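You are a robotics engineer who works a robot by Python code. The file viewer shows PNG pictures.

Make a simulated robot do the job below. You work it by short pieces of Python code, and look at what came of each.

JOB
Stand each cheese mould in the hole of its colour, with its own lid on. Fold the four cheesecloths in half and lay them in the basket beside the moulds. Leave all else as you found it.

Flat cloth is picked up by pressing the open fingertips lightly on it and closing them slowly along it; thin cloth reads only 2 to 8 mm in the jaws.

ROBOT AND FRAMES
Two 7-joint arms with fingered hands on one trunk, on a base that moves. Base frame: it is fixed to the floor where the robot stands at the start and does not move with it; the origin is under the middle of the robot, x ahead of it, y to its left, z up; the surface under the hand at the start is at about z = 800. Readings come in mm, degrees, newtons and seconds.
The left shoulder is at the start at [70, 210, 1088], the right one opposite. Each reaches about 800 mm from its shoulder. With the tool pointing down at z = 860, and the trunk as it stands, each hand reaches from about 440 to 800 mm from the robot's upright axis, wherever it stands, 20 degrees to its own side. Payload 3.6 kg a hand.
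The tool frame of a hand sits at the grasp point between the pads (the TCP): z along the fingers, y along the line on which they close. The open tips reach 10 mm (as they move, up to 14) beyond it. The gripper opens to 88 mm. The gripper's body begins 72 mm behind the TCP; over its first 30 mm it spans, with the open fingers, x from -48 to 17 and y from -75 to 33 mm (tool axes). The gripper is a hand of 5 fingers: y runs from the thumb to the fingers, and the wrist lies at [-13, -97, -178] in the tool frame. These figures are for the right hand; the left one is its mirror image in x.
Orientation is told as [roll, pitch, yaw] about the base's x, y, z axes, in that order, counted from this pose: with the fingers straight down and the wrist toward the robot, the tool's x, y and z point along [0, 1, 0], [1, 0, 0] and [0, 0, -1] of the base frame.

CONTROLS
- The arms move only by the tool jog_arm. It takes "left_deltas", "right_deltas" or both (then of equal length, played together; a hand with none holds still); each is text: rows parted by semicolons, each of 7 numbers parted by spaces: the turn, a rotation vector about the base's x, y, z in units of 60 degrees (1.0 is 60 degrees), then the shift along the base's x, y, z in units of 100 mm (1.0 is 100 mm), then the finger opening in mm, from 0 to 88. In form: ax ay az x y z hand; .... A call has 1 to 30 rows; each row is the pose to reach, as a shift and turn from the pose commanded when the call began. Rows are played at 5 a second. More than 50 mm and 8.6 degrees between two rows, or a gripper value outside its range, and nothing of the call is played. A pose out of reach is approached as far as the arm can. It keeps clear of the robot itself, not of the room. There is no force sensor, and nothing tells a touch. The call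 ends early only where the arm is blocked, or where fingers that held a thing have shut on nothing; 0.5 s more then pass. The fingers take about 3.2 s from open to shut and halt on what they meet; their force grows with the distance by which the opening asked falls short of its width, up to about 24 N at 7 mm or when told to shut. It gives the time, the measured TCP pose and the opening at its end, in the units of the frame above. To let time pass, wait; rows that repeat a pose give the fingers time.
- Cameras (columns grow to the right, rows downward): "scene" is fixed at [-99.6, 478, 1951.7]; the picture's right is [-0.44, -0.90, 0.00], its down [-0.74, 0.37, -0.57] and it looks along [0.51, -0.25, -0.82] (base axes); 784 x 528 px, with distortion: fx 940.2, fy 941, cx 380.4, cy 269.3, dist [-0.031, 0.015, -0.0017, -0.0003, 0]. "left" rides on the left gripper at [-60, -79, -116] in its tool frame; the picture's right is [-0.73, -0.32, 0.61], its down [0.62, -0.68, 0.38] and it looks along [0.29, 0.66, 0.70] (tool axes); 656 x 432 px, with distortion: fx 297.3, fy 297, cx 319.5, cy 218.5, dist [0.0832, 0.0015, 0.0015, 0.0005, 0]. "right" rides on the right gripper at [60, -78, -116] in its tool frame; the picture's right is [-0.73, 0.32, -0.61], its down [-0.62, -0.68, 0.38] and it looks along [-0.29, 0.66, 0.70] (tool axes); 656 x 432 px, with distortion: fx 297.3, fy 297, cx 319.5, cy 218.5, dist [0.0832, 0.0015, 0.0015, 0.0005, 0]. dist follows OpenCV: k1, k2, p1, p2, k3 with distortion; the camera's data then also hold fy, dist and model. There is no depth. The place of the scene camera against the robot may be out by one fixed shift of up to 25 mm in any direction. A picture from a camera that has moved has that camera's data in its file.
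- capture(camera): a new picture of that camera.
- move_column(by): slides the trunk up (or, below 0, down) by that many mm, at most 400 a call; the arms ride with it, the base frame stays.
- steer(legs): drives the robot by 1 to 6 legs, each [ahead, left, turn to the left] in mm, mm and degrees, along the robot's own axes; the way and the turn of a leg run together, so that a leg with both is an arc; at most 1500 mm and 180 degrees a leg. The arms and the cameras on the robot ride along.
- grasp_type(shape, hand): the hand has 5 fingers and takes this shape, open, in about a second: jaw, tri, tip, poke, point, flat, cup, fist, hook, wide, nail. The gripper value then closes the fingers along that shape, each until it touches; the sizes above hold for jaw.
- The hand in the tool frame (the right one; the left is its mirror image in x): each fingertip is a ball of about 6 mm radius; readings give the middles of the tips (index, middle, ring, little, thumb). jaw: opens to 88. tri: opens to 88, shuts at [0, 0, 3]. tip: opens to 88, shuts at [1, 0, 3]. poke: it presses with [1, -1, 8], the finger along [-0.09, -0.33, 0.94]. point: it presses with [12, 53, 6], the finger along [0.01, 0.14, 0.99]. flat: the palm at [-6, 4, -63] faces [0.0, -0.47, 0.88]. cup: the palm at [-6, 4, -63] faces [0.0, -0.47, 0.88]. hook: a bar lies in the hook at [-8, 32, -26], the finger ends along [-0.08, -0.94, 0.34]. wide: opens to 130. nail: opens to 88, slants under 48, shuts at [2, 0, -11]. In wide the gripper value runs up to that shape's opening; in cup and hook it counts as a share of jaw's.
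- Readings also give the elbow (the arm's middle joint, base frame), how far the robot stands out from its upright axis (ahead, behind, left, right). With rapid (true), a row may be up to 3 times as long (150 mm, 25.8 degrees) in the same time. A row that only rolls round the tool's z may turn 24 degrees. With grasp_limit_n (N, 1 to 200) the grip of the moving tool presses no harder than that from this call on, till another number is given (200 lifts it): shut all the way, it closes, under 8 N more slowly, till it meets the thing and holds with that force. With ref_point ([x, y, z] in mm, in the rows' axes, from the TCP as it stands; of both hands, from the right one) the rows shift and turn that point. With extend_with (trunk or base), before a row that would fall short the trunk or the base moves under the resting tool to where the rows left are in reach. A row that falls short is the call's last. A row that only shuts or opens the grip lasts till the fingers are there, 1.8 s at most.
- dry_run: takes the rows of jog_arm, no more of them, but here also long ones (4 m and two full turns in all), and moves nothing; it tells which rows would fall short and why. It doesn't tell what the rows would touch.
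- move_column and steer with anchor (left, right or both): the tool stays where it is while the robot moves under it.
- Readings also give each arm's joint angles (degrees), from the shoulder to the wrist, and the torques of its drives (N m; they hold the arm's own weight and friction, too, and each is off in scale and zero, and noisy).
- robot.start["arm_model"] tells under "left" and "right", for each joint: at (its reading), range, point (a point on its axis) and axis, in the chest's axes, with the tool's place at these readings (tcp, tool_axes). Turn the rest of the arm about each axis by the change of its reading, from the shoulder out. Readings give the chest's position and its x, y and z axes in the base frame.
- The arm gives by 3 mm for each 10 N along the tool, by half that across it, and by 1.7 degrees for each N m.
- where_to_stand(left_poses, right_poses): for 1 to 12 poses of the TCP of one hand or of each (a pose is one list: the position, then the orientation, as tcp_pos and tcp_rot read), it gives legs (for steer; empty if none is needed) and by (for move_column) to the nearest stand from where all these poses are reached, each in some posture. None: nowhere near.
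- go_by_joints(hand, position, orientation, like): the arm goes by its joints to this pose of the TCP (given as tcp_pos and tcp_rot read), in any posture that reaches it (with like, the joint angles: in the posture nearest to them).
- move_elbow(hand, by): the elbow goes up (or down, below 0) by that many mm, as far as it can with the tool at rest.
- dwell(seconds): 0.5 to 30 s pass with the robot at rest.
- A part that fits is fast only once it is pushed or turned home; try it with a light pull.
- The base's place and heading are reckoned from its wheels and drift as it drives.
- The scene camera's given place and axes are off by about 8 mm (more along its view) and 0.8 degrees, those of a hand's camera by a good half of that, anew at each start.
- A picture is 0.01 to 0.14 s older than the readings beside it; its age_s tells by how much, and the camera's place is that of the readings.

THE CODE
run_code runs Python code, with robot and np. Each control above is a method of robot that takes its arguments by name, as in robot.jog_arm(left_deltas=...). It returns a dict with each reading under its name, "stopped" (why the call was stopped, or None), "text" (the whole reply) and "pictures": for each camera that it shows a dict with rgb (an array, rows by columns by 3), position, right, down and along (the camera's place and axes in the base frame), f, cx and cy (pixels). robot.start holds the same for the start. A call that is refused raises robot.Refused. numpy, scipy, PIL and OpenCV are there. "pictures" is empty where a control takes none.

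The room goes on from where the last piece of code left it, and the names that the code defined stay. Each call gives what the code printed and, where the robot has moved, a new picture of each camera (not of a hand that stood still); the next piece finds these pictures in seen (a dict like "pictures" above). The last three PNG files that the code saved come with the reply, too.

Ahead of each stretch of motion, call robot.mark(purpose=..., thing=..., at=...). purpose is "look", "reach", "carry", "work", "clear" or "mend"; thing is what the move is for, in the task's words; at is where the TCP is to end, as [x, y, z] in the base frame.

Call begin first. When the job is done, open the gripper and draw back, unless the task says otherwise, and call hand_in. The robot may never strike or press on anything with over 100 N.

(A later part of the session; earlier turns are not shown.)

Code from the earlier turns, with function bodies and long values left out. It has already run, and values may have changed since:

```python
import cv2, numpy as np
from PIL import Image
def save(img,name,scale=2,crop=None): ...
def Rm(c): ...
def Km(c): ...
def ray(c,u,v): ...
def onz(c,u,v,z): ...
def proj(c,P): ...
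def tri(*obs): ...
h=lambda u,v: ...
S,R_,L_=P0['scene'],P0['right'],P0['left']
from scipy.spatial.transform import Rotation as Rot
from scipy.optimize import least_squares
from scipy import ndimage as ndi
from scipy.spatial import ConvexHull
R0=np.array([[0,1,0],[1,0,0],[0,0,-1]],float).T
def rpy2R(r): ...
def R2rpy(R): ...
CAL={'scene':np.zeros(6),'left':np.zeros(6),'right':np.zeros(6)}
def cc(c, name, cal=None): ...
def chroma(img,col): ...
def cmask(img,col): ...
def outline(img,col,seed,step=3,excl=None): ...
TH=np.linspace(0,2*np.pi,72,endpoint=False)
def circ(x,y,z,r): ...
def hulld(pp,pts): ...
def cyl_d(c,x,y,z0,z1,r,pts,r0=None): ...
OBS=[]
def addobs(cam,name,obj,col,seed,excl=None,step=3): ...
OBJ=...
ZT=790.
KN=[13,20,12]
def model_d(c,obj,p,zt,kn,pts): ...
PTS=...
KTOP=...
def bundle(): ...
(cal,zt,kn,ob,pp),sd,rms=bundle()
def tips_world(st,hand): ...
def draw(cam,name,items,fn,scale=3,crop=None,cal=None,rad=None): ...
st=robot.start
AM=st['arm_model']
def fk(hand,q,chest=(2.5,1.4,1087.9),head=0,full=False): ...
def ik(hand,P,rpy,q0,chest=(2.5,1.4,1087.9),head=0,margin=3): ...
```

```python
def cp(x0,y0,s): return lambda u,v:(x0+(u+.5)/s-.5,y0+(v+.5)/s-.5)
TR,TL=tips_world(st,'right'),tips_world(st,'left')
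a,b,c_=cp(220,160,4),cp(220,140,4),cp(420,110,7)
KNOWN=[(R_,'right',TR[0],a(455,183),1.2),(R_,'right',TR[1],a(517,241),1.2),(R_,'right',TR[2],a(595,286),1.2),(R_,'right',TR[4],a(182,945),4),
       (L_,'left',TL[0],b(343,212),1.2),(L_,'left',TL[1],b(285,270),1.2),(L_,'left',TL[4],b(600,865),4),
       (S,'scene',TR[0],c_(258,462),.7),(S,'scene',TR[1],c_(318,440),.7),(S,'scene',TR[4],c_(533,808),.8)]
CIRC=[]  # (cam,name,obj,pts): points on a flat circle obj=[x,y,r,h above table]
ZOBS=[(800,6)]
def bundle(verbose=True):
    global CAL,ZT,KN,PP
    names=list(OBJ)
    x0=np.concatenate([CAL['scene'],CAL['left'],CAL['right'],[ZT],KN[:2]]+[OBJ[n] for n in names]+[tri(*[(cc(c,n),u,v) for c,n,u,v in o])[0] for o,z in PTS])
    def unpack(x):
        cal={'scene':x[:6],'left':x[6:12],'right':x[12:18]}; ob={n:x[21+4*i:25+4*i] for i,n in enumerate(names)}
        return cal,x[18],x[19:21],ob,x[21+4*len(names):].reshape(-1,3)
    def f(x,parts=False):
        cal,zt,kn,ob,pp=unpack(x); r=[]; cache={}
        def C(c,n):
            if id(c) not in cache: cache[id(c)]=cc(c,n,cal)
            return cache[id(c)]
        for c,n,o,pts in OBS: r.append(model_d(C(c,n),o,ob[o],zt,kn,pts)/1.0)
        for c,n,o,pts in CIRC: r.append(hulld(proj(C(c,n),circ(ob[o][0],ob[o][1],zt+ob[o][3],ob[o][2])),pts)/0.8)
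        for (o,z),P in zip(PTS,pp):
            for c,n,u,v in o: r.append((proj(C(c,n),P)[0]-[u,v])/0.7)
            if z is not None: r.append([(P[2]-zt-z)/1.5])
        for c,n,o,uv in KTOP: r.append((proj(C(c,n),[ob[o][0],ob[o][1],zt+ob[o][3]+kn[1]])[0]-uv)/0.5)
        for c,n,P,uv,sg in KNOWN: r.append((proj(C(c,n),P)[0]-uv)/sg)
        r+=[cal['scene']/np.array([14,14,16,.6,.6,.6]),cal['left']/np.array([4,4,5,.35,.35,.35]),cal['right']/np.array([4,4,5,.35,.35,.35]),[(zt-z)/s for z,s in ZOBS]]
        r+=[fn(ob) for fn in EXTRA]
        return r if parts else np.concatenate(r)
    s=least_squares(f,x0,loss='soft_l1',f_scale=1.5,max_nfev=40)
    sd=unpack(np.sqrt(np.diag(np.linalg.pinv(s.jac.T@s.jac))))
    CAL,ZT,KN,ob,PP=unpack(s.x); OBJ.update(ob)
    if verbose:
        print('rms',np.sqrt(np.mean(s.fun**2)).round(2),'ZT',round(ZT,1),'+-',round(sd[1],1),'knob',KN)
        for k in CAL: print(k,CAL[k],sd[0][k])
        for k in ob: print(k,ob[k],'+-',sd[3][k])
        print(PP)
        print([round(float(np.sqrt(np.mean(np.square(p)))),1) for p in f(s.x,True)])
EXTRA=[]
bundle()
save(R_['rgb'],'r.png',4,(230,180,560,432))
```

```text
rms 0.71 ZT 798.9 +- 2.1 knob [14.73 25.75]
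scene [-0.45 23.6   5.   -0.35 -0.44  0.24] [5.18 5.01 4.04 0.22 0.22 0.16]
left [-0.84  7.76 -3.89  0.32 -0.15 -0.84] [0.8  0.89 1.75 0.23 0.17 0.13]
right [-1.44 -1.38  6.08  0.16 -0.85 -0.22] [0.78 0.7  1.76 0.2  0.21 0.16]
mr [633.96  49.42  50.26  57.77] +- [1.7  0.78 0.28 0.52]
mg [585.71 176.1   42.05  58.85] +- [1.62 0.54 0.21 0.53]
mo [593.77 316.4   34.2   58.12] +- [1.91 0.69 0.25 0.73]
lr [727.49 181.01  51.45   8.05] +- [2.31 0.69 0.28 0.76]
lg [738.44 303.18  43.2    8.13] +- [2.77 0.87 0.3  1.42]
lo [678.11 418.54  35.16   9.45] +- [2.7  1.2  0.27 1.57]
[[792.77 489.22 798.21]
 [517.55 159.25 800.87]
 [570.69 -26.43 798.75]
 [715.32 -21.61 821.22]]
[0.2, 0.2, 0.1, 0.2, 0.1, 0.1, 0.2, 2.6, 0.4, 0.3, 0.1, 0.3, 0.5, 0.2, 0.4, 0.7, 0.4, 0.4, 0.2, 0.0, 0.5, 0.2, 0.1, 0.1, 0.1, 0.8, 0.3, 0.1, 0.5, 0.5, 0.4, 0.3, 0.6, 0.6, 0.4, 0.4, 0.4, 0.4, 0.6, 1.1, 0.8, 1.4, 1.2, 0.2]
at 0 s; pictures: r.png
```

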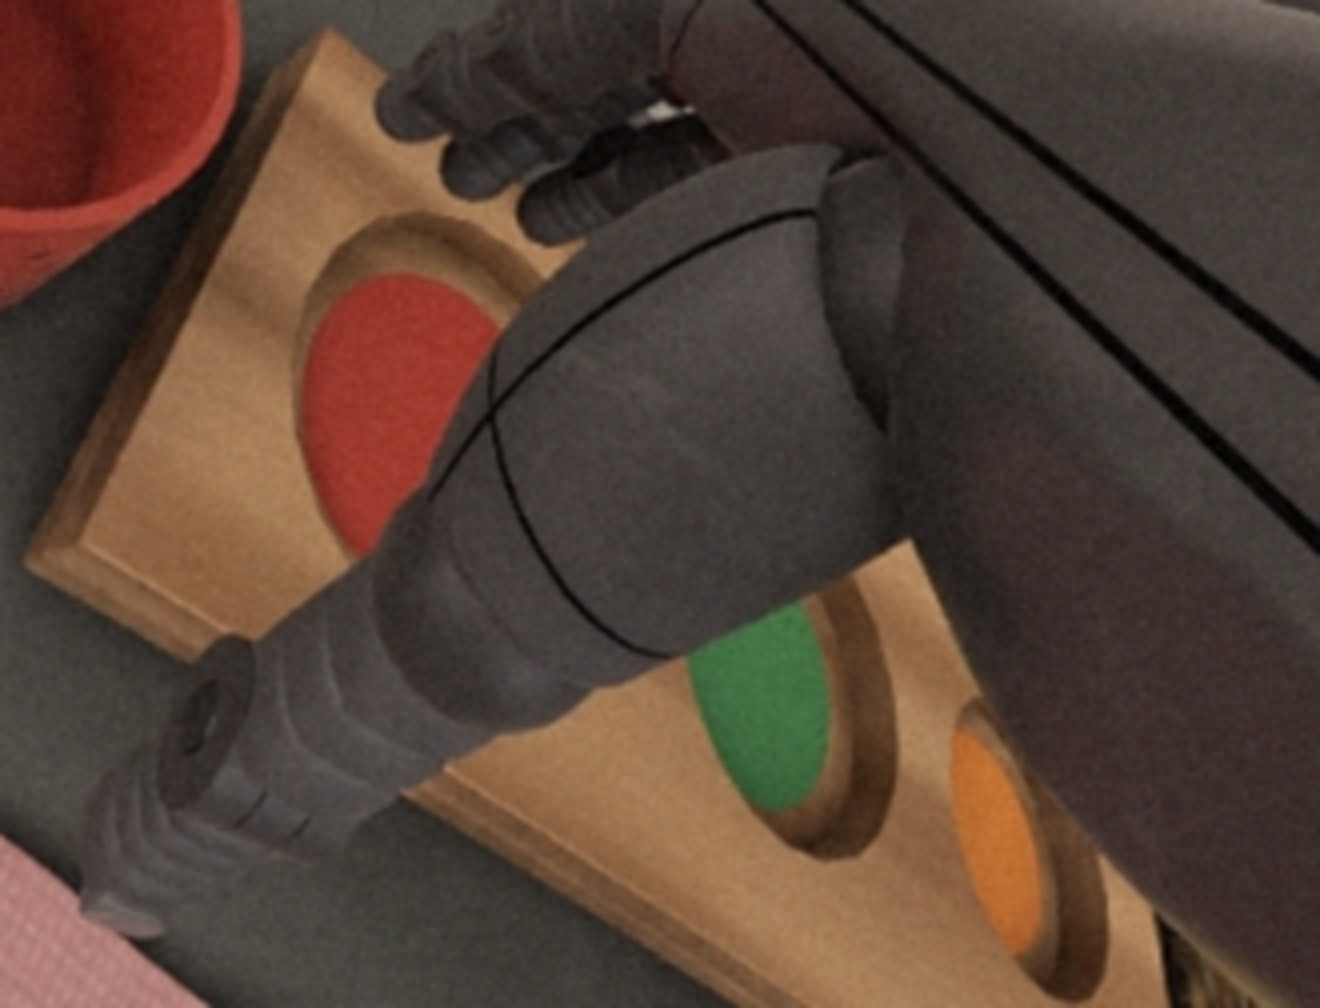

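```python
a=cp(230,180,4)
CIRC+=[(R_,'right','hr',np.array([a(*p) for p in [(296,400),(301,320),(330,252),(375,219),(425,211),(480,227),(540,278),(300,445),(325,505),(355,553)]])),
 (S,'scene','hr',np.array([c_(*p) for p in [(281,495),(287,545),(310,590),(570,688),(640,675),(700,640),(738,585)]])),
 (R_,'right','hg',np.array([a(*p) for p in [(855,580),(885,640),(899,720),(890,800),(865,848),(830,860),(785,838),(745,790),(712,725),(690,660)]])),
 (R_,'right','ho',np.array([a(*p) for p in [(975,698),(955,720),(950,770),(965,850),(1000,935),(1040,990),(1075,1003),(1100,985),(1109,935),(1100,865)]]))]
OBJ.update(hr=np.array([640,-95,53,22.]),hg=np.array([640,-215,45,22.]),ho=np.array([640,-320,37,22.]))
EXTRA=[lambda o:np.array([o['hr'][3]-o['hg'][3],o['hr'][3]-o['ho'][3]])/0.1, lambda o:np.array([o['hr'][3]-22.4])/1.5]
OBS=[o for o in OBS if not (o[1]=='right' and o[2]=='mg')]
bundle()
cs=cc(S,'scene')
for n,p in dict(tc=(199,515),tfar=(1233,98),tleft=(412,980),tnear1=(860,1050),tnear2=(1425,733),w1=(763,631),w2=(957,939),p1=(816,598),p2=(1120,472),p3=(1324,748),p4=(1002,907),y1=(1157,448),y2=(1420,325),y3=(1374,714),b1=(1460,300),bk1=(1240,140),bk2=(1390,290)).items():
    print(n,onz(cs,*h(*p),ZT+1))
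print('board',onz(cs,*h(1226,184),ZT+22),onz(cs,*h(1330,298),ZT+22),onz(cs,*h(953,468),ZT+22))
qR=st['right_joint angles']; qL=st['left_joint angles']
for P,yaw in [([634,49,835],15),([634,49,835],25),([640,-95,845],10),([586,176,835],35),([640,-215,845],0),([640,-320,845],0),([594,316,835],45)]:
    print('R',P,yaw,ik('right',P,[0,0,yaw],qR))
for P,yaw in [([594,316,835],0),([586,176,835],0),([640,-95,845],-25),([727,181,830],0),([738,303,830],5),([678,418,830],15)]:
    print('L',P,yaw,ik('left',P,[0,0,yaw],qL))
```

```text
rms 0.3 ZT 799.2 +- 2.1 knob [14.68 25.76]
scene [-2.49 21.18  5.56 -0.23 -0.52  0.3 ] [5.39 5.71 4.03 0.25 0.23 0.16]
left [-0.95  7.52 -3.62  0.4  -0.18 -0.83] [0.81 0.91 1.76 0.23 0.18 0.13]
right [ 0.88 -2.1   5.95  0.4  -0.16 -0.31] [0.73 0.92 1.78 0.26 0.19 0.18]
mr [633.02  49.92  50.25  57.73] +- [1.67 0.77 0.28 0.56]
mg [585.49 176.58  42.1   57.59] +- [1.65 0.57 0.23 0.65]
mo [593.1  316.72  34.16  57.94] +- [1.92 0.69 0.25 0.74]
lr [726.52 181.67  51.23   7.85] +- [2.33 0.71 0.27 0.92]
lg [737.45 303.57  43.1    7.83] +- [2.75 0.89 0.3  1.44]
lo [677.33 418.74  35.08   9.08] +- [2.69 1.21 0.27 1.57]
hr [646.48 -98.11  51.64  21.5 ] +- [2.2  1.89 0.71 1.63]
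hg [ 649.92 -220.38   43.44   21.5 ] +- [2.5  3.36 0.88 1.63]
ho [ 653.34 -322.62   36.44   21.5 ] +- [2.64 4.7  0.63 1.63]
[[791.31 489.32 798.49]
 [517.19 159.77 801.18]
 [569.65 -25.75 799.26]
 [716.01 -21.59 818.94]]
[0.2, 0.2, 0.1, 0.1, 0.1, 0.1, 0.2, 0.3, 0.3, 0.1, 0.3, 0.5, 0.2, 0.8, 0.7, 0.6, 0.4, 0.4, 0.7, 0.5, 0.5, 0.3, 0.0, 0.4, 0.2, 0.0, 0.2, 0.1, 0.8, 0.3, 0.1, 0.5, 0.5, 0.2, 0.2, 0.5, 0.7, 0.3, 0.4, 0.3, 0.4, 0.2, 0.8, 0.8, 1.4, 0.8, 0.1, 0.0, 0.6]
tc [790.6  489.36 800.25]
tfar [ 829.6  -460.63  800.25]
tleft [381.84 474.65 800.25]
tnear1 [216.58 241.76 800.25]
tnear2 [ 240.83 -214.54  800.25]
w1 [516.99 159.29 800.25]
w2 [253.61 151.29 800.25]
p1 [525.22 112.58 800.25]
p2 [ 524.68 -146.16  800.25]
p3 [ 262.47 -144.41  800.25]
p4 [259.85 114.06 800.25]
y1 [ 531.58 -184.09  800.25]
y2 [ 543.05 -444.54  800.25]
y3 [ 268.84 -191.81  800.25]
b1 [ 550.35 -491.05  800.25]
bk1 [ 782.87 -435.58  800.25]
bk2 [ 584.28 -445.91  800.25]
board [ 727.83 -377.54  821.25] [ 585.56 -379.81  821.25] [570.64 -24.66 821.25]
R [634, 49, 835] 15 (array([  93.,    6., -111.,   68.,   67.,  -50.,   62.]), 0.0)
R [634, 49, 835] 25 (array([  92.,    8., -109.,   68.,   72.,  -45.,   48.]), 0.0)
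R [640, -95, 845] 10 (array([  97.,   27., -114.,   82.,   66.,  -47.,   60.]), 0.0)
R [586, 176, 835] 35 (array([  89.,   -9., -106.,   57.,   73.,  -46.,   43.]), 0.0)
R [640, -215, 845] 0 (array([  99.,   41., -117.,   86.,   65.,  -46.,   60.]), 0.0)
R [640, -320, 845] 0 (array([  98.,   51., -115.,   81.,   74.,  -41.,   41.]), 0.0)
R [594, 316, 835] 45 (array([ 77., -20., -90.,  43.,  60., -38.,  29.]), 57.8)
L [594, 316, 835] 0 (array([ 52.,  56., -51.,  94.,  51., -65.,  33.]), 0.0)
L [586, 176, 835] 0 (array([-63., 144.,  39., 104.,  56., -37.,  89.]), 15.6)
L [640, -95, 845] -25 (array([-63., 144.,  50., 110.,  43., -20.,  87.]), 190.2)
L [727, 181, 830] 0 (array([-63., 144.,  36.,  89.,  60., -20.,  82.]), 101.6)
L [738, 303, 830] 5 (array([ 73.,  26., -63.,  38.,  56., -54.,  17.]), 0.0)
L [678, 418, 830] 15 (array([ 65.,  45., -57.,  57.,  52., -59.,  25.]), 0.0)
at 0 s; pictures: none, as the robot has not moved
```

```python
from scipy.interpolate import PchipInterpolator, CubicHermiteSpline
CMD={hd:np.array(list(st[hd+'_tcp_pos'])+[0,0,0,88.]) for hd in ('left','right')}
LAST=dict(st)
def plan(hand,wps,start=None):
    s=CMD[hand] if start is None else start
    T=[0]; X=[s.copy()]
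    for n,p,r,g in wps:
        x=X[-1].copy()
        if p is not None: x[:3]=p
        if r is not None: x[3:6]=r
        if g is not None: x[6]=g
        T.append(T[-1]+n); X.append(x)
    T=np.array(T,float); X=np.array(X)
    D=PchipInterpolator(T,X).derivative()(T); D[0]=0; D[-1]=0
    return CubicHermiteSpline(T,X,D)(np.arange(1,int(T[-1])+1))
def rows_of(hand,Y,check=True):
    s=CMD[hand]; Rs=rpy2R(s[3:6]); out=[]; prev=s; mx=[0,0]
    for y in Y:
        rv=np.degrees(Rot.from_matrix(rpy2R(y[3:6])@Rs.T).as_rotvec())/60
        mx[0]=max(mx[0],np.linalg.norm(y[:3]-prev[:3])); mx[1]=max(mx[1],np.degrees(Rot.from_matrix(rpy2R(y[3:6])@rpy2R(prev[3:6]).T).magnitude())); prev=y
        out.append(' '.join('%.5f'%v for v in list(rv)+list((y[:3]-s[:3])/100))+' %.1f'%max(0,y[6]))
    if check: assert mx[0]<49.9 and mx[1]<8.55 and len(Y)<=30,(hand,mx,len(Y))
    return '; '.join(out)
def show(r,hands=('left','right')):
    global LAST
    LAST=r
    print('t',r['clock'],'stopped:',r['stopped'],'base',r['robot x, y, heading'],'chest',r['chest position'])
    for hd in hands:
        print(' ',hd,r[hd+'_tcp_pos'],r[hd+'_tcp_rot'],'w',r[hd+'_width'],'cmd',CMD[hd].round(1),'q',r[hd+'_joint angles'],'tq',r[hd+'_joint torques'],'elbow',r[hd+'_elbow'])
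def go(left=None,right=None,dry=False,quiet=False,**kw):
    Y={hd:(w if isinstance(w,np.ndarray) else plan(hd,w)) for hd,w in (('left',left),('right',right)) if w is not None}
    n=max(len(y) for y in Y.values())
    Y={hd:np.vstack([y]+[y[-1:]]*(n-len(y))) for hd,y in Y.items()}
    args={hd+'_deltas':rows_of(hd,y,not dry) for hd,y in Y.items()}
    if dry:
        r=robot.dry_run(**args); print(r['text'] if isinstance(r,dict) else r); return r
    r=robot.jog_arm(**args,**kw)
    for hd,y in Y.items(): CMD[hd]=y[-1].copy()
    if not quiet or r['stopped']: show(r,list(Y))
    else: globals()['LAST']=r
    if r['stopped']: print(r['text']); raise RuntimeError('stopped')
    return r
def tcp_for(center,rpy,off):
    # TCP place that puts the tool point off at center
    return np.array(center,float)-rpy2R(rpy)@np.array(off,float)
pg=tcp_for([633,50,885],[0,0,15],[-5,0,0]); print(pg)
robot.mark(purpose='reach',thing='red cheese mould',at=[float(pg[0]),float(pg[1]),835.])
r=robot.grasp_type(shape='wide',hand='right'); CMD['right'][6]=130; print(r['right_fingertips'],r['right_width'],r['right_tcp_pos'])
r=go(right=[(6,pg,[0,0,15],130)])
print(r['text'])
```

```text
[631.71  54.83 885.  ]
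[[5.4, 68.9, -10.4], [-9.2, 69.4, -10.9], [-23.2, 70.1, -12.7], [-38.7, 61.5, -27.4], [-0.5, -70.6, -12.5]] 126.5 [566.6, -13.9, 914.5]
t 3.3 stopped: None base [-2.8, -2.6, 0.0] chest [2.6, 1.6, 1087.9]
  right [630.8, 53.7, 885.3] [-0.2, 0.0, 14.8] w 129.5 cmd [631.7  54.8 885.    0.    0.   15.  130. ] q [97.7, 7.3, -106.8, 71.3, 70.0, -55.0, 60.3] tq [16.66, 0.05, 4.93, -1.86, -0.52, -0.05, -0.03] elbow [376.0, -222.0, 1121.0]
clock: 3.3
left_tcp_pos: [405.4, 398.4, 988.2]
left_tcp_rot: [-0.2, 0.1, 0.0]
left_width: 87.7
left_shape: jaw
left_fingertips: [[-5.6, 49.0, 1.9], [9.0, 51.1, 3.5], [23.1, 50.1, -0.8], [35.9, 47.2, -16.3], [-0.3, -49.9, 1.4]]
left_joint angles: [24.3, 122.6, -27.4, 127.0, 96.9, -39.3, 29.2]
left_joint torques: [2.92, 8.06, 4.64, -3.12, -0.09, 0.52, 0.07]
left_elbow: [30.0, 475.9, 1239.0]
right_tcp_pos: [630.8, 53.7, 885.3]
right_tcp_rot: [-0.2, 0.0, 14.8]
right_width: 129.5
right_shape: wide
right_fingertips: [[5.5, 71.2, -12.9], [-8.5, 71.1, -10.9], [-22.7, 71.9, -13.6], [-39.3, 65.9, -32.6], [-0.1, -70.0, -12.9]]
right_joint angles: [97.7, 7.3, -106.8, 71.3, 70.0, -55.0, 60.3]
right_joint torques: [16.66, 0.05, 4.93, -1.86, -0.52, -0.05, -0.03]
right_elbow: [376.0, -222.0, 1121.0]
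right joints allow a turn about the tool's z of: [60.0, -70.0]
trunk travel left (down, up): [-624.0, 316.0]
robot x, y, heading: [-2.8, -2.6, 0.0]
stands out: [710.0, 270.0, 550.0, 290.0]
chest position: [2.6, 1.6, 1087.9]
chest axes: [[1.0, 0.0, -0.0024], [0.0, 1.0, -0.0015], [0.0024, 0.0015, 1.0]]
at 3 s; pictures: scene, right
```

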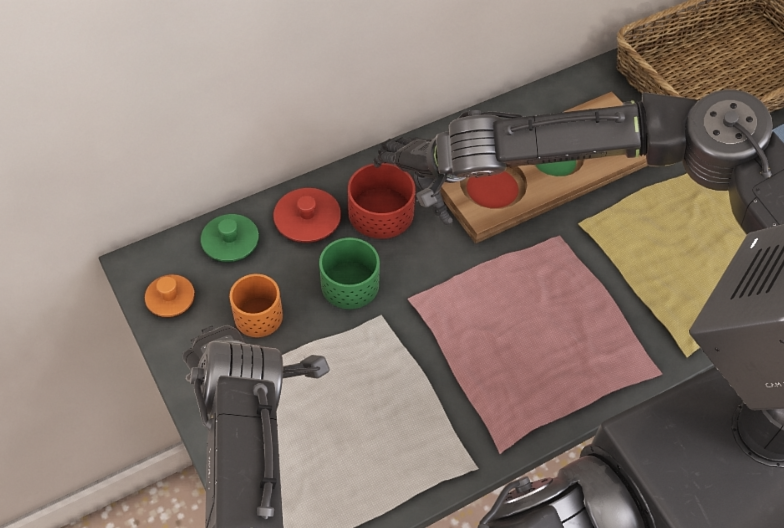

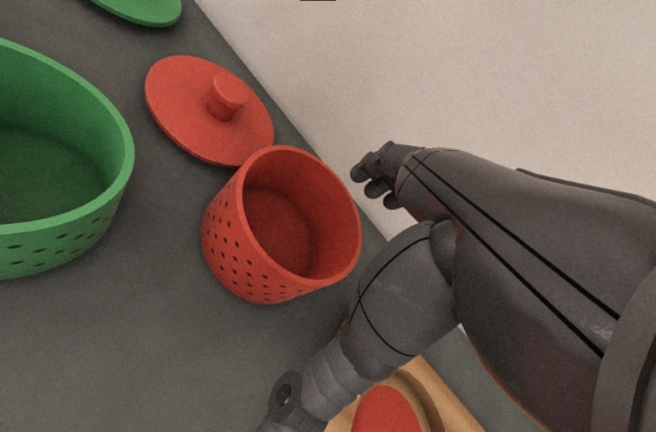

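```python
S1,R1=seen['scene'],seen['right']; st1=dict(LAST)
print({k:v for k,v in R1.items() if k!='rgb'})
print({k:v for k,v in S1.items() if k!='rgb'})
def objitems(names):
    it=[]
    for n in names:
        x,y,r,hh=OBJ[n]; it.append((circ(x,y,ZT+hh,r),(0,255,255)))
        if n[0]=='m': it.append((circ(x,y,ZT,r),(255,255,0)))
        if n[0]=='l': it.append((circ(x,y,ZT+hh+KN[1],KN[0]),(255,255,0)))
    return it
draw(R1,'right',objitems(OBJ)+[(tips_world(st1,'right'),(255,0,255))],'r.png',2,rad=6)
draw(S1,'scene',objitems(OBJ)+[(tips_world(st1,'right'),(255,0,255))],'s.png',4,(260,80,660,320),rad=6)
```

```text
{'position': array([ 538.5,   91.5, 1001. ]), 'right': array([ 0.5 , -0.62,  0.61]), 'down': array([-0.5 , -0.78, -0.38]), 'along': array([ 0.71, -0.11, -0.69]), 'f': 297.3, 'cx': 319.5, 'cy': 218.5, 'fy': 297.0, 'dist': array([0.08, 0.  , 0.  , 0.  , 0.  ]), 'model': 'radial', 'age_s': 0.053}
{'position': array([ -99.6,  478. , 1951.7]), 'right': array([-0.44, -0.9 ,  0.  ]), 'down': array([-0.74,  0.37, -0.57]), 'along': array([ 0.51, -0.25, -0.82]), 'f': 940.2, 'cx': 380.4, 'cy': 269.3, 'fy': 941.0, 'dist': array([-0.03,  0.01, -0.  , -0.  ,  0.  ]), 'model': 'radial', 'age_s': 0.042}
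at 3 s; pictures: r.png, s.png
```

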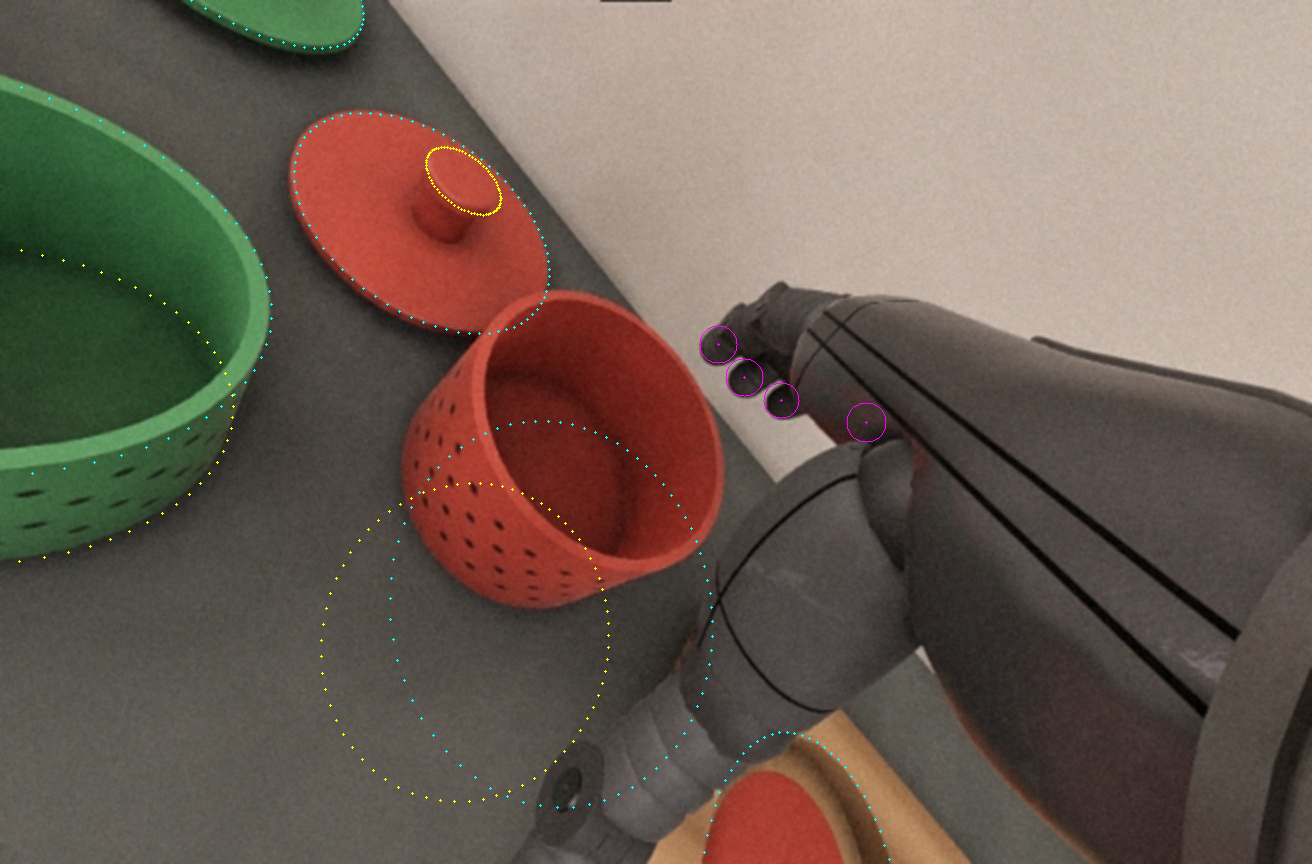

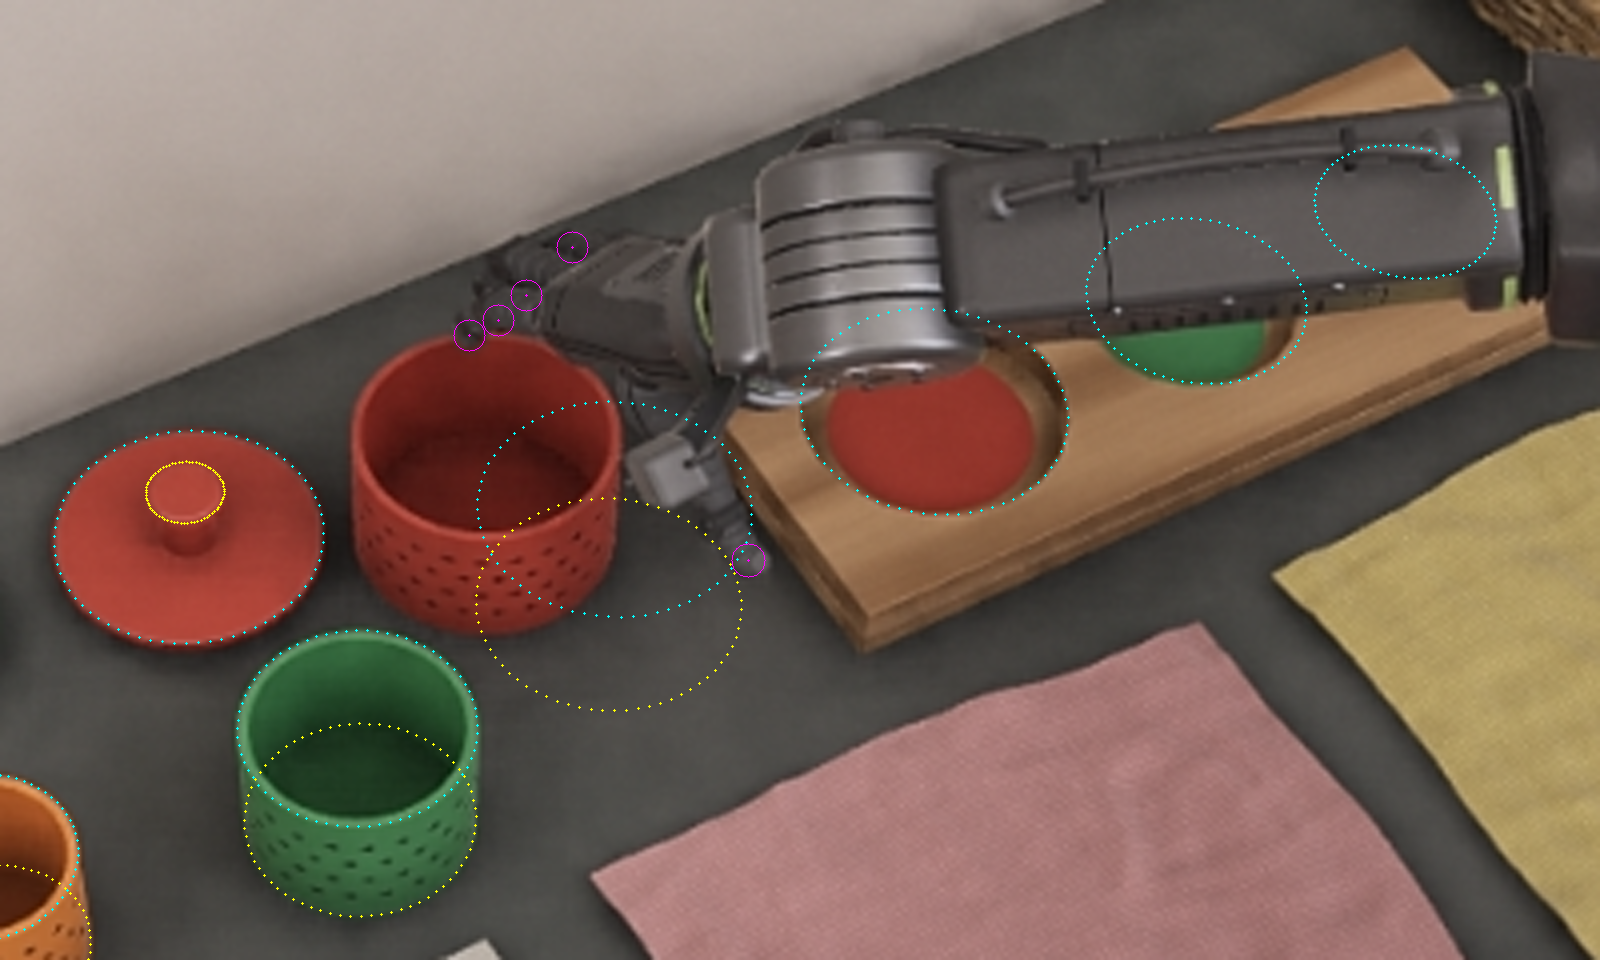

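```python
def cap(n):
    r=robot.capture(camera=n); return r['pictures'][n]
R1b=cap('right'); S1b=cap('scene')
print('diff',np.abs(cv2.GaussianBlur(R1b['rgb'],(5,5),0).astype(int)-cv2.GaussianBlur(R1['rgb'],(5,5),0)).max())
OBJ['mr2']=np.array([680,75,50.2,57.7])
print(addobs(S1b,'scene','mr2','red',(381,225)),
 addobs(R1b,'right','mr2','red',(240,270),lambda u,v:(u<278 and v<172) or (u<240 and v<175) or v<145 or u<199),
 addobs(R1b,'right','lr','red',(180,100),lambda u,v:u>234 and v>140 or v>170),
 addobs(R1b,'right','mg','green',(60,240),step=5),addobs(R1b,'right','lg','green',(150,10)))
T1=tips_world(st1,'right'); d2=cp(0,0,2)
KNOWN+=[(R1b,'right',T1[0],d2(718,347),1.2),(R1b,'right',T1[1],d2(745,381),1.2),(R1b,'right',T1[2],d2(783,402),1.2)]
c4=cp(260,80,4)
CIRC+=[(S1b,'scene','hr',np.array([c4(*p) for p in [(803,420),(815,460),(850,492),(900,511),(950,516),(1000,506),(1040,483),(1064,445),(1069,410),(1058,372)]])),
       (S1b,'scene','hg',np.array([c4(*p) for p in [(1110,345),(1150,372),(1205,384),(1255,376),(1290,351),(1304,320)]]))]
bundle()
save(S1b['rgb'],'s.png',8,(440,120,620,230))
```

```text
diff 15
71 130 95 64 28
rms 0.58 ZT 803.0 +- 1.5 knob [14.53 25.64]
scene [-2.99 20.48  9.34 -0.18 -0.58  0.55] [4.28 4.31 3.62 0.18 0.18 0.09]
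left [-0.86  7.17 -6.22  0.55 -0.23 -0.66] [0.78 0.83 1.26 0.18 0.14 0.1 ]
right [ 0.5  -1.08  3.27  0.02 -0.15 -0.1 ] [0.53 0.49 1.26 0.13 0.13 0.08]
mr [630.03  51.21  49.87  57.11] +- [1.27 0.52 0.23 0.46]
mg [582.26 177.13  41.76  57.46] +- [1.06 0.33 0.17 0.5 ]
mo [589.19 316.34  33.91  57.55] +- [1.22 0.6  0.23 0.7 ]
lr [721.87 182.67  50.93   8.08] +- [1.56 0.45 0.23 0.53]
lg [732.22 303.75  42.8    7.72] +- [1.58 0.76 0.24 0.62]
lo [672.28 417.87  34.8    8.85] +- [1.73 1.08 0.24 1.35]
hr [644.7  -96.61  51.94  20.53] +- [1.8  1.32 0.45 1.48]
hg [ 649.03 -217.63   43.31   20.53] +- [2.04 2.07 0.75 1.48]
ho [ 653.11 -319.34   36.23   20.53] +- [2.02 3.06 0.49 1.48]
mr2 [681.3   77.89  49.93  56.81] +- [1.4  0.41 0.25 0.45]
[[784.79 488.25 802.18]
 [514.6  160.03 804.94]
 [567.59 -24.18 803.02]
 [711.62 -18.87 823.87]]
[0.2, 0.2, 0.1, 0.2, 0.1, 0.1, 0.2, 0.3, 0.3, 0.1, 0.3, 0.5, 0.2, 0.7, 0.1, 0.5, 2.1, 0.7, 1.0, 0.4, 0.6, 0.3, 0.7, 0.2, 0.4, 0.8, 0.6, 0.6, 0.3, 0.1, 0.6, 0.3, 0.0, 0.3, 0.2, 0.7, 0.4, 0.0, 0.4, 0.5, 0.6, 0.4, 0.6, 1.5, 0.3, 0.4, 0.9, 0.4, 0.2, 0.9, 0.3, 0.7, 0.7, 0.9, 1.4, 0.4, 0.5, 0.0, 1.2]
at 3 s; pictures: s.png
```

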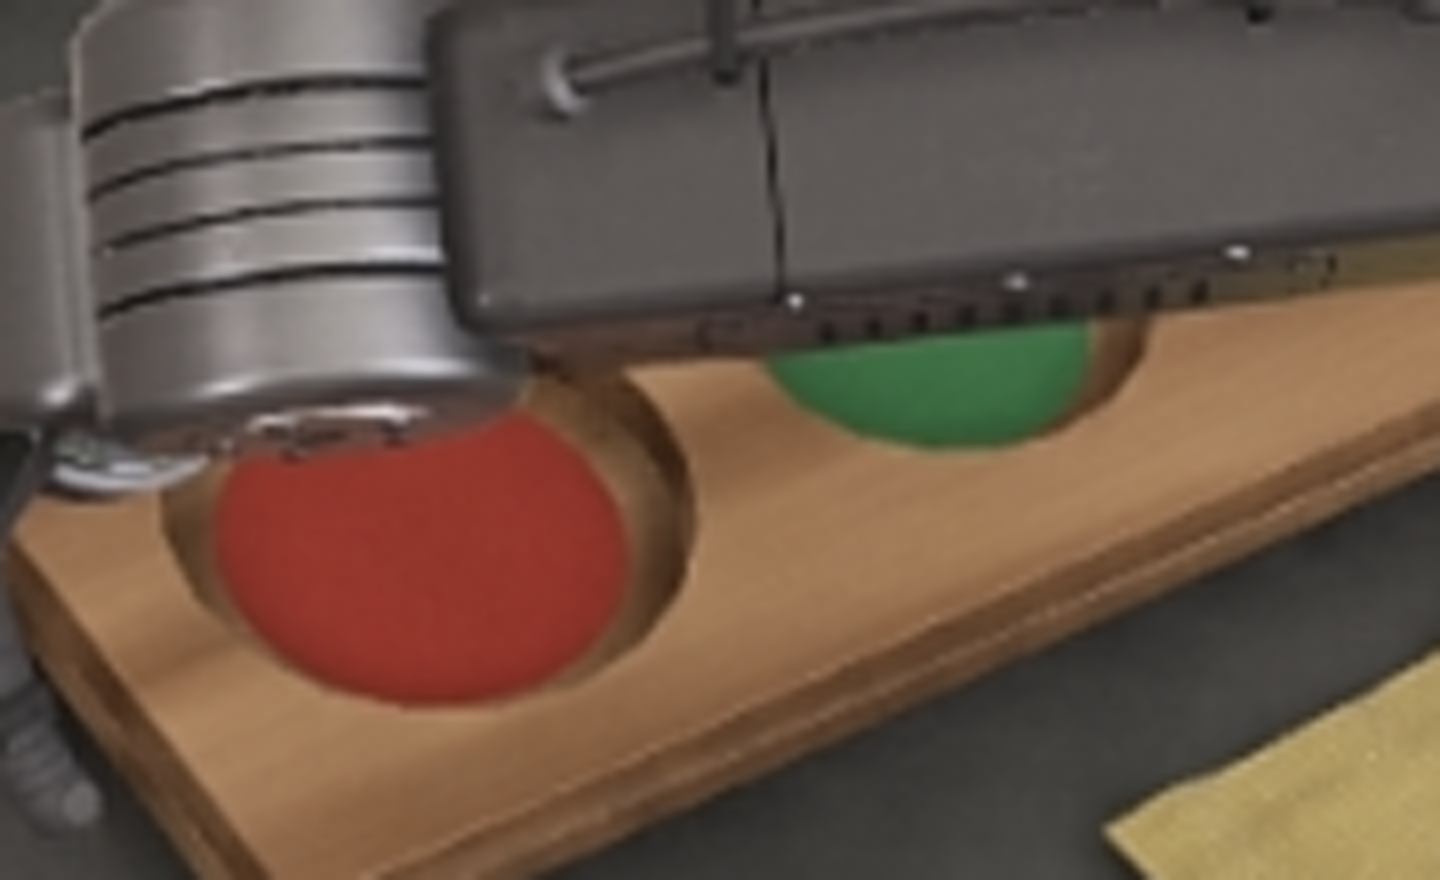

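```python
def prune(th=1.5):
    for i,(c,n,o,pts) in enumerate(OBS):
        d=model_d(cc(c,n),o,OBJ[o],ZT,KN,pts); k=np.abs(d)<th
        if (~k).any(): print(n,o,(~k).sum(),len(k)); OBS[i]=(c,n,o,pts[k])
prune(); bundle()
yaw=25
pg=tcp_for([*OBJ['mr2'][:2],836],[0,0,yaw],[-5,0,0]); print(pg)
W=[(5,pg+[0,0,42],[0,0,yaw],130),(4,pg,None,130)]
go(right=W,dry=True);
```

```text
left lg 1 39
scene mr2 4 71
right lr 4 95
right mg 7 64
rms 0.3 ZT 802.6 +- 1.5 knob [14.51 25.64]
scene [-4.2  17.96  9.17 -0.08 -0.62  0.55] [4.29 4.3  3.61 0.18 0.18 0.08]
left [-1.07  7.09 -5.7   0.56 -0.27 -0.67] [0.78 0.83 1.25 0.18 0.15 0.1 ]
right [ 0.89 -1.24  3.54  0.08 -0.04 -0.09] [0.53 0.49 1.25 0.14 0.13 0.08]
mr [630.2   51.16  49.92  57.22] +- [1.26 0.52 0.23 0.46]
mg [582.71 177.1   41.83  57.41] +- [1.05 0.33 0.17 0.5 ]
mo [589.6  316.41  33.93  57.54] +- [1.22 0.6  0.23 0.7 ]
lr [721.97 182.67  50.93   8.19] +- [1.56 0.45 0.23 0.53]
lg [732.4  303.78  42.76   7.85] +- [1.58 0.76 0.24 0.62]
lo [672.76 417.96  34.8    8.74] +- [1.72 1.08 0.24 1.35]
hr [644.91 -96.78  51.96  20.48] +- [1.81 1.33 0.45 1.51]
hg [ 649.13 -217.82   43.27   20.48] +- [2.06 2.1  0.76 1.51]
ho [ 653.28 -319.43   36.24   20.48] +- [2.04 3.11 0.5  1.51]
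mr2 [681.61  77.81  50.01  56.88] +- [1.4  0.41 0.25 0.45]
[[785.1  488.3  801.69]
 [514.94 160.02 804.49]
 [567.71 -24.33 802.56]
 [711.59 -18.86 823.56]]
[0.2, 0.2, 0.1, 0.2, 0.1, 0.1, 0.2, 0.3, 0.3, 0.1, 0.3, 0.2, 0.2, 0.2, 0.1, 0.3, 0.3, 0.6, 1.1, 0.4, 0.6, 0.4, 0.7, 0.3, 0.4, 0.8, 0.6, 0.6, 0.3, 0.1, 0.6, 0.3, 0.0, 0.3, 0.2, 0.7, 0.5, 0.0, 0.5, 0.5, 0.5, 0.4, 0.6, 1.4, 0.3, 0.4, 0.7, 0.5, 0.2, 0.8, 0.4, 0.7, 0.6, 0.8, 1.4, 0.4, 0.4, 0.0, 1.3]
[679.5   82.34 836.  ]
every row is in reach
right fingertips at the last pose, as now bent (base frame): [[741.0, 116.0, 850.0], [747.0, 103.0, 848.0], [753.0, 90.0, 851.0], [755.0, 74.0, 869.0], [615.0, 52.0, 850.0]]
at 3 s; pictures: scene
```

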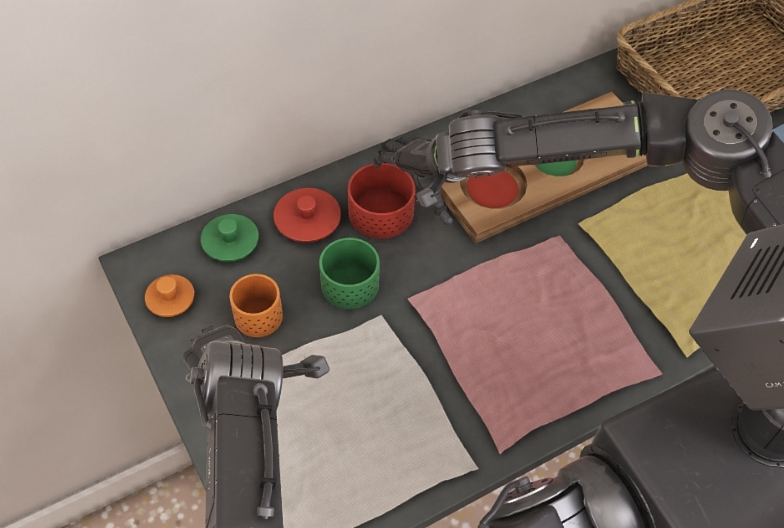

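```python
pg=tcp_for([*OBJ['mr2'][:2],841],[0,0,yaw],[-5,0,0])+[0.7,0.8,0]
robot.mark(purpose='reach',thing='red cheese mould',at=[float(v) for v in pg])
r=go(right=[(5,pg+[-1,-1,36],[0,0,yaw],130),(4,pg,None,126)])
R2=cap('right'); st2=dict(LAST)
draw(R2,'right',objitems(['mr2','lr','lg','mg'])+[(tips_world(st2,'right'),(255,0,255))],'r.png',2,rad=6)
print(r['right_fingertips'])
```

```text
t 5.7 stopped: None base [-2.8, -2.6, 0.0] chest [2.3, 1.8, 1088.9]
  right [679.3, 81.7, 841.8] [-0.1, 0.3, 25.0] w 126.1 cmd [680.2  83.1 841.    0.    0.   25.  126. ] q [84.7, -4.6, -95.4, 40.6, 74.2, -48.8, 27.3] tq [16.12, -1.44, 3.34, -0.75, -0.45, 0.28, -0.01] elbow [372.0, -157.0, 1058.0]
[[5.1, 68.1, -10.1], [-9.4, 68.5, -8.8], [-22.8, 69.3, -13.0], [-37.7, 64.2, -30.9], [0.6, -69.3, -11.2]]
at 6 s; pictures: scene, right, r.png
```

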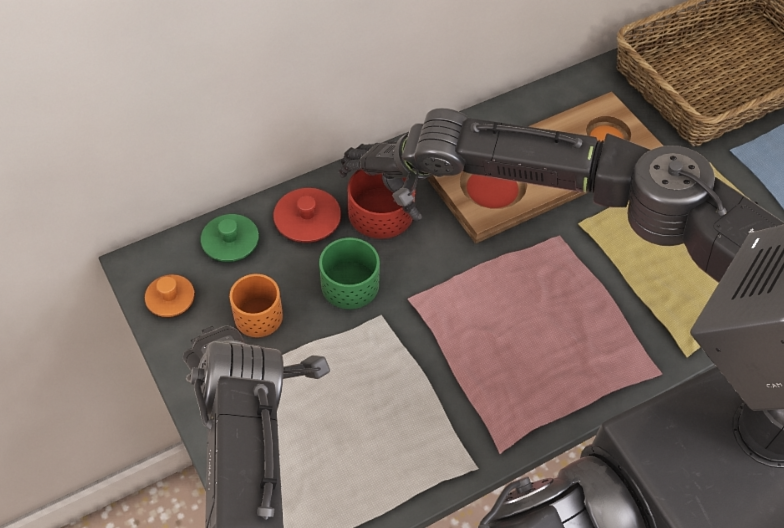

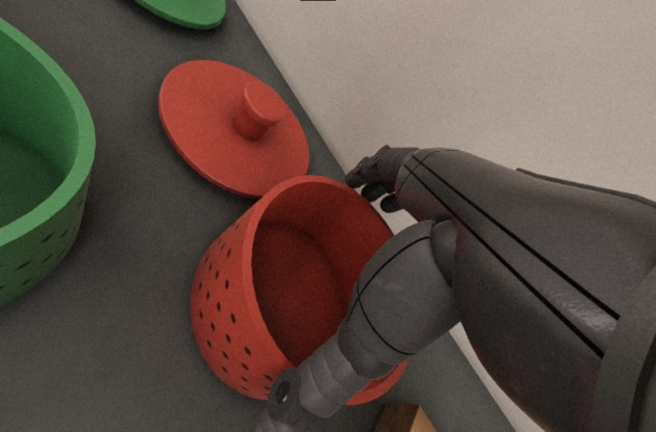

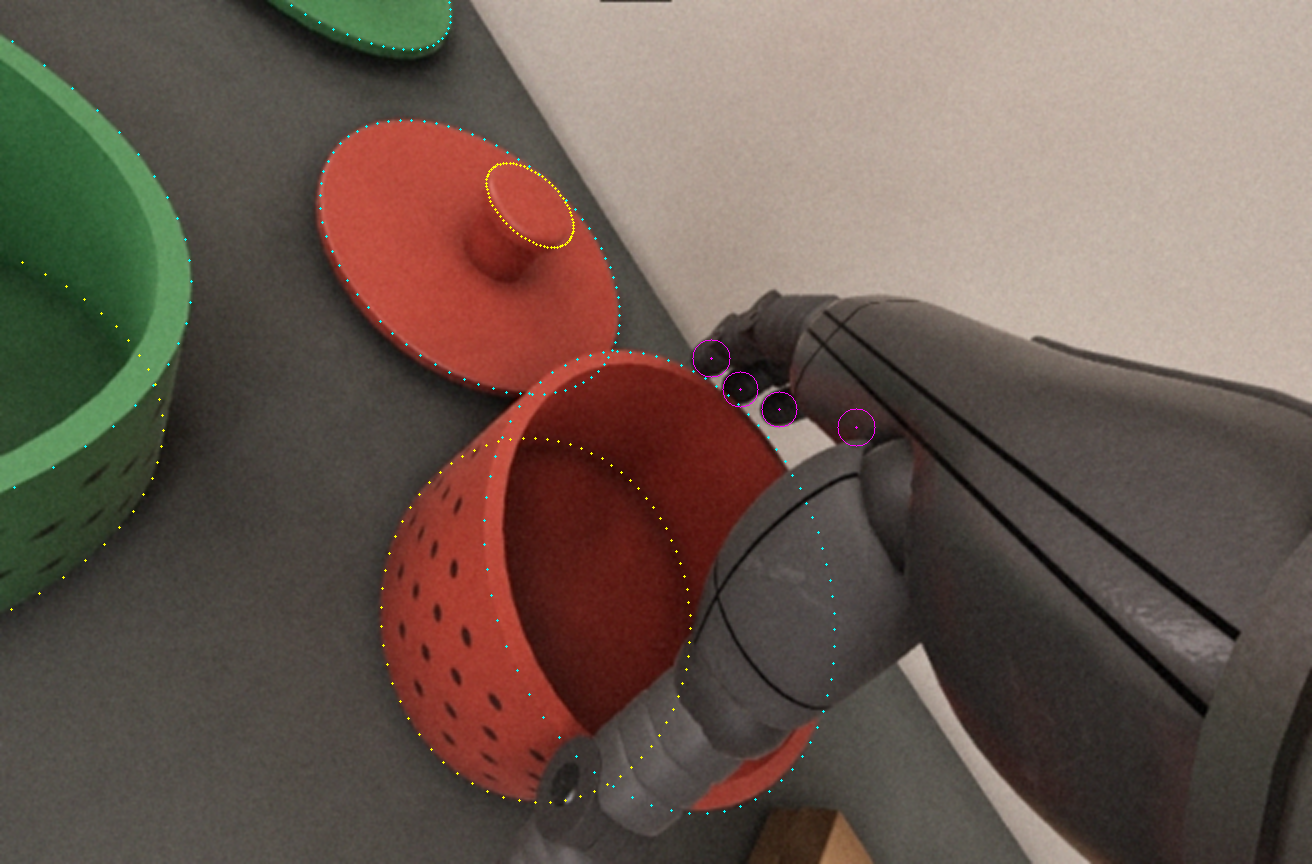

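```python
S2=seen['scene']
def grip(n=1,**kw):
    a={hd:np.tile(np.r_[CMD[hd][:6],kw.pop(hd)],(n,1)) for hd in ('left','right') if hd in kw}
    return go(**a,**kw)
r=grip(right=85,grasp_limit_n=12)
print(r['right_fingertips'])
R3=cap('right'); st3=dict(LAST)
draw(R3,'right',objitems(['mr2'])+[(tips_world(st3,'right'),(255,0,255))],'r.png',2,rad=6)
save(S2['rgb'],'s.png',5,(540,0,784,200))
```

```text
t 6.9 stopped: None base [-2.8, -2.6, 0.0] chest [2.5, 2.2, 1089.0]
  right [680.4, 82.9, 844.0] [0.0, -0.1, 25.0] w 110.5 cmd [680.2  83.1 841.    0.    0.   25.   85. ] q [84.9, -4.5, -95.4, 40.8, 74.0, -48.6, 27.6] tq [13.1, -0.23, 1.99, -0.13, -0.3, -0.56, -0.13] elbow [372.0, -157.0, 1059.0]
[[4.6, 57.3, -1.2], [-8.8, 58.2, -1.9], [-23.3, 52.6, -1.1], [-35.4, 48.7, -17.1], [1.1, -68.0, -9.8]]
at 7 s; pictures: scene, right, r.png, s.png
```

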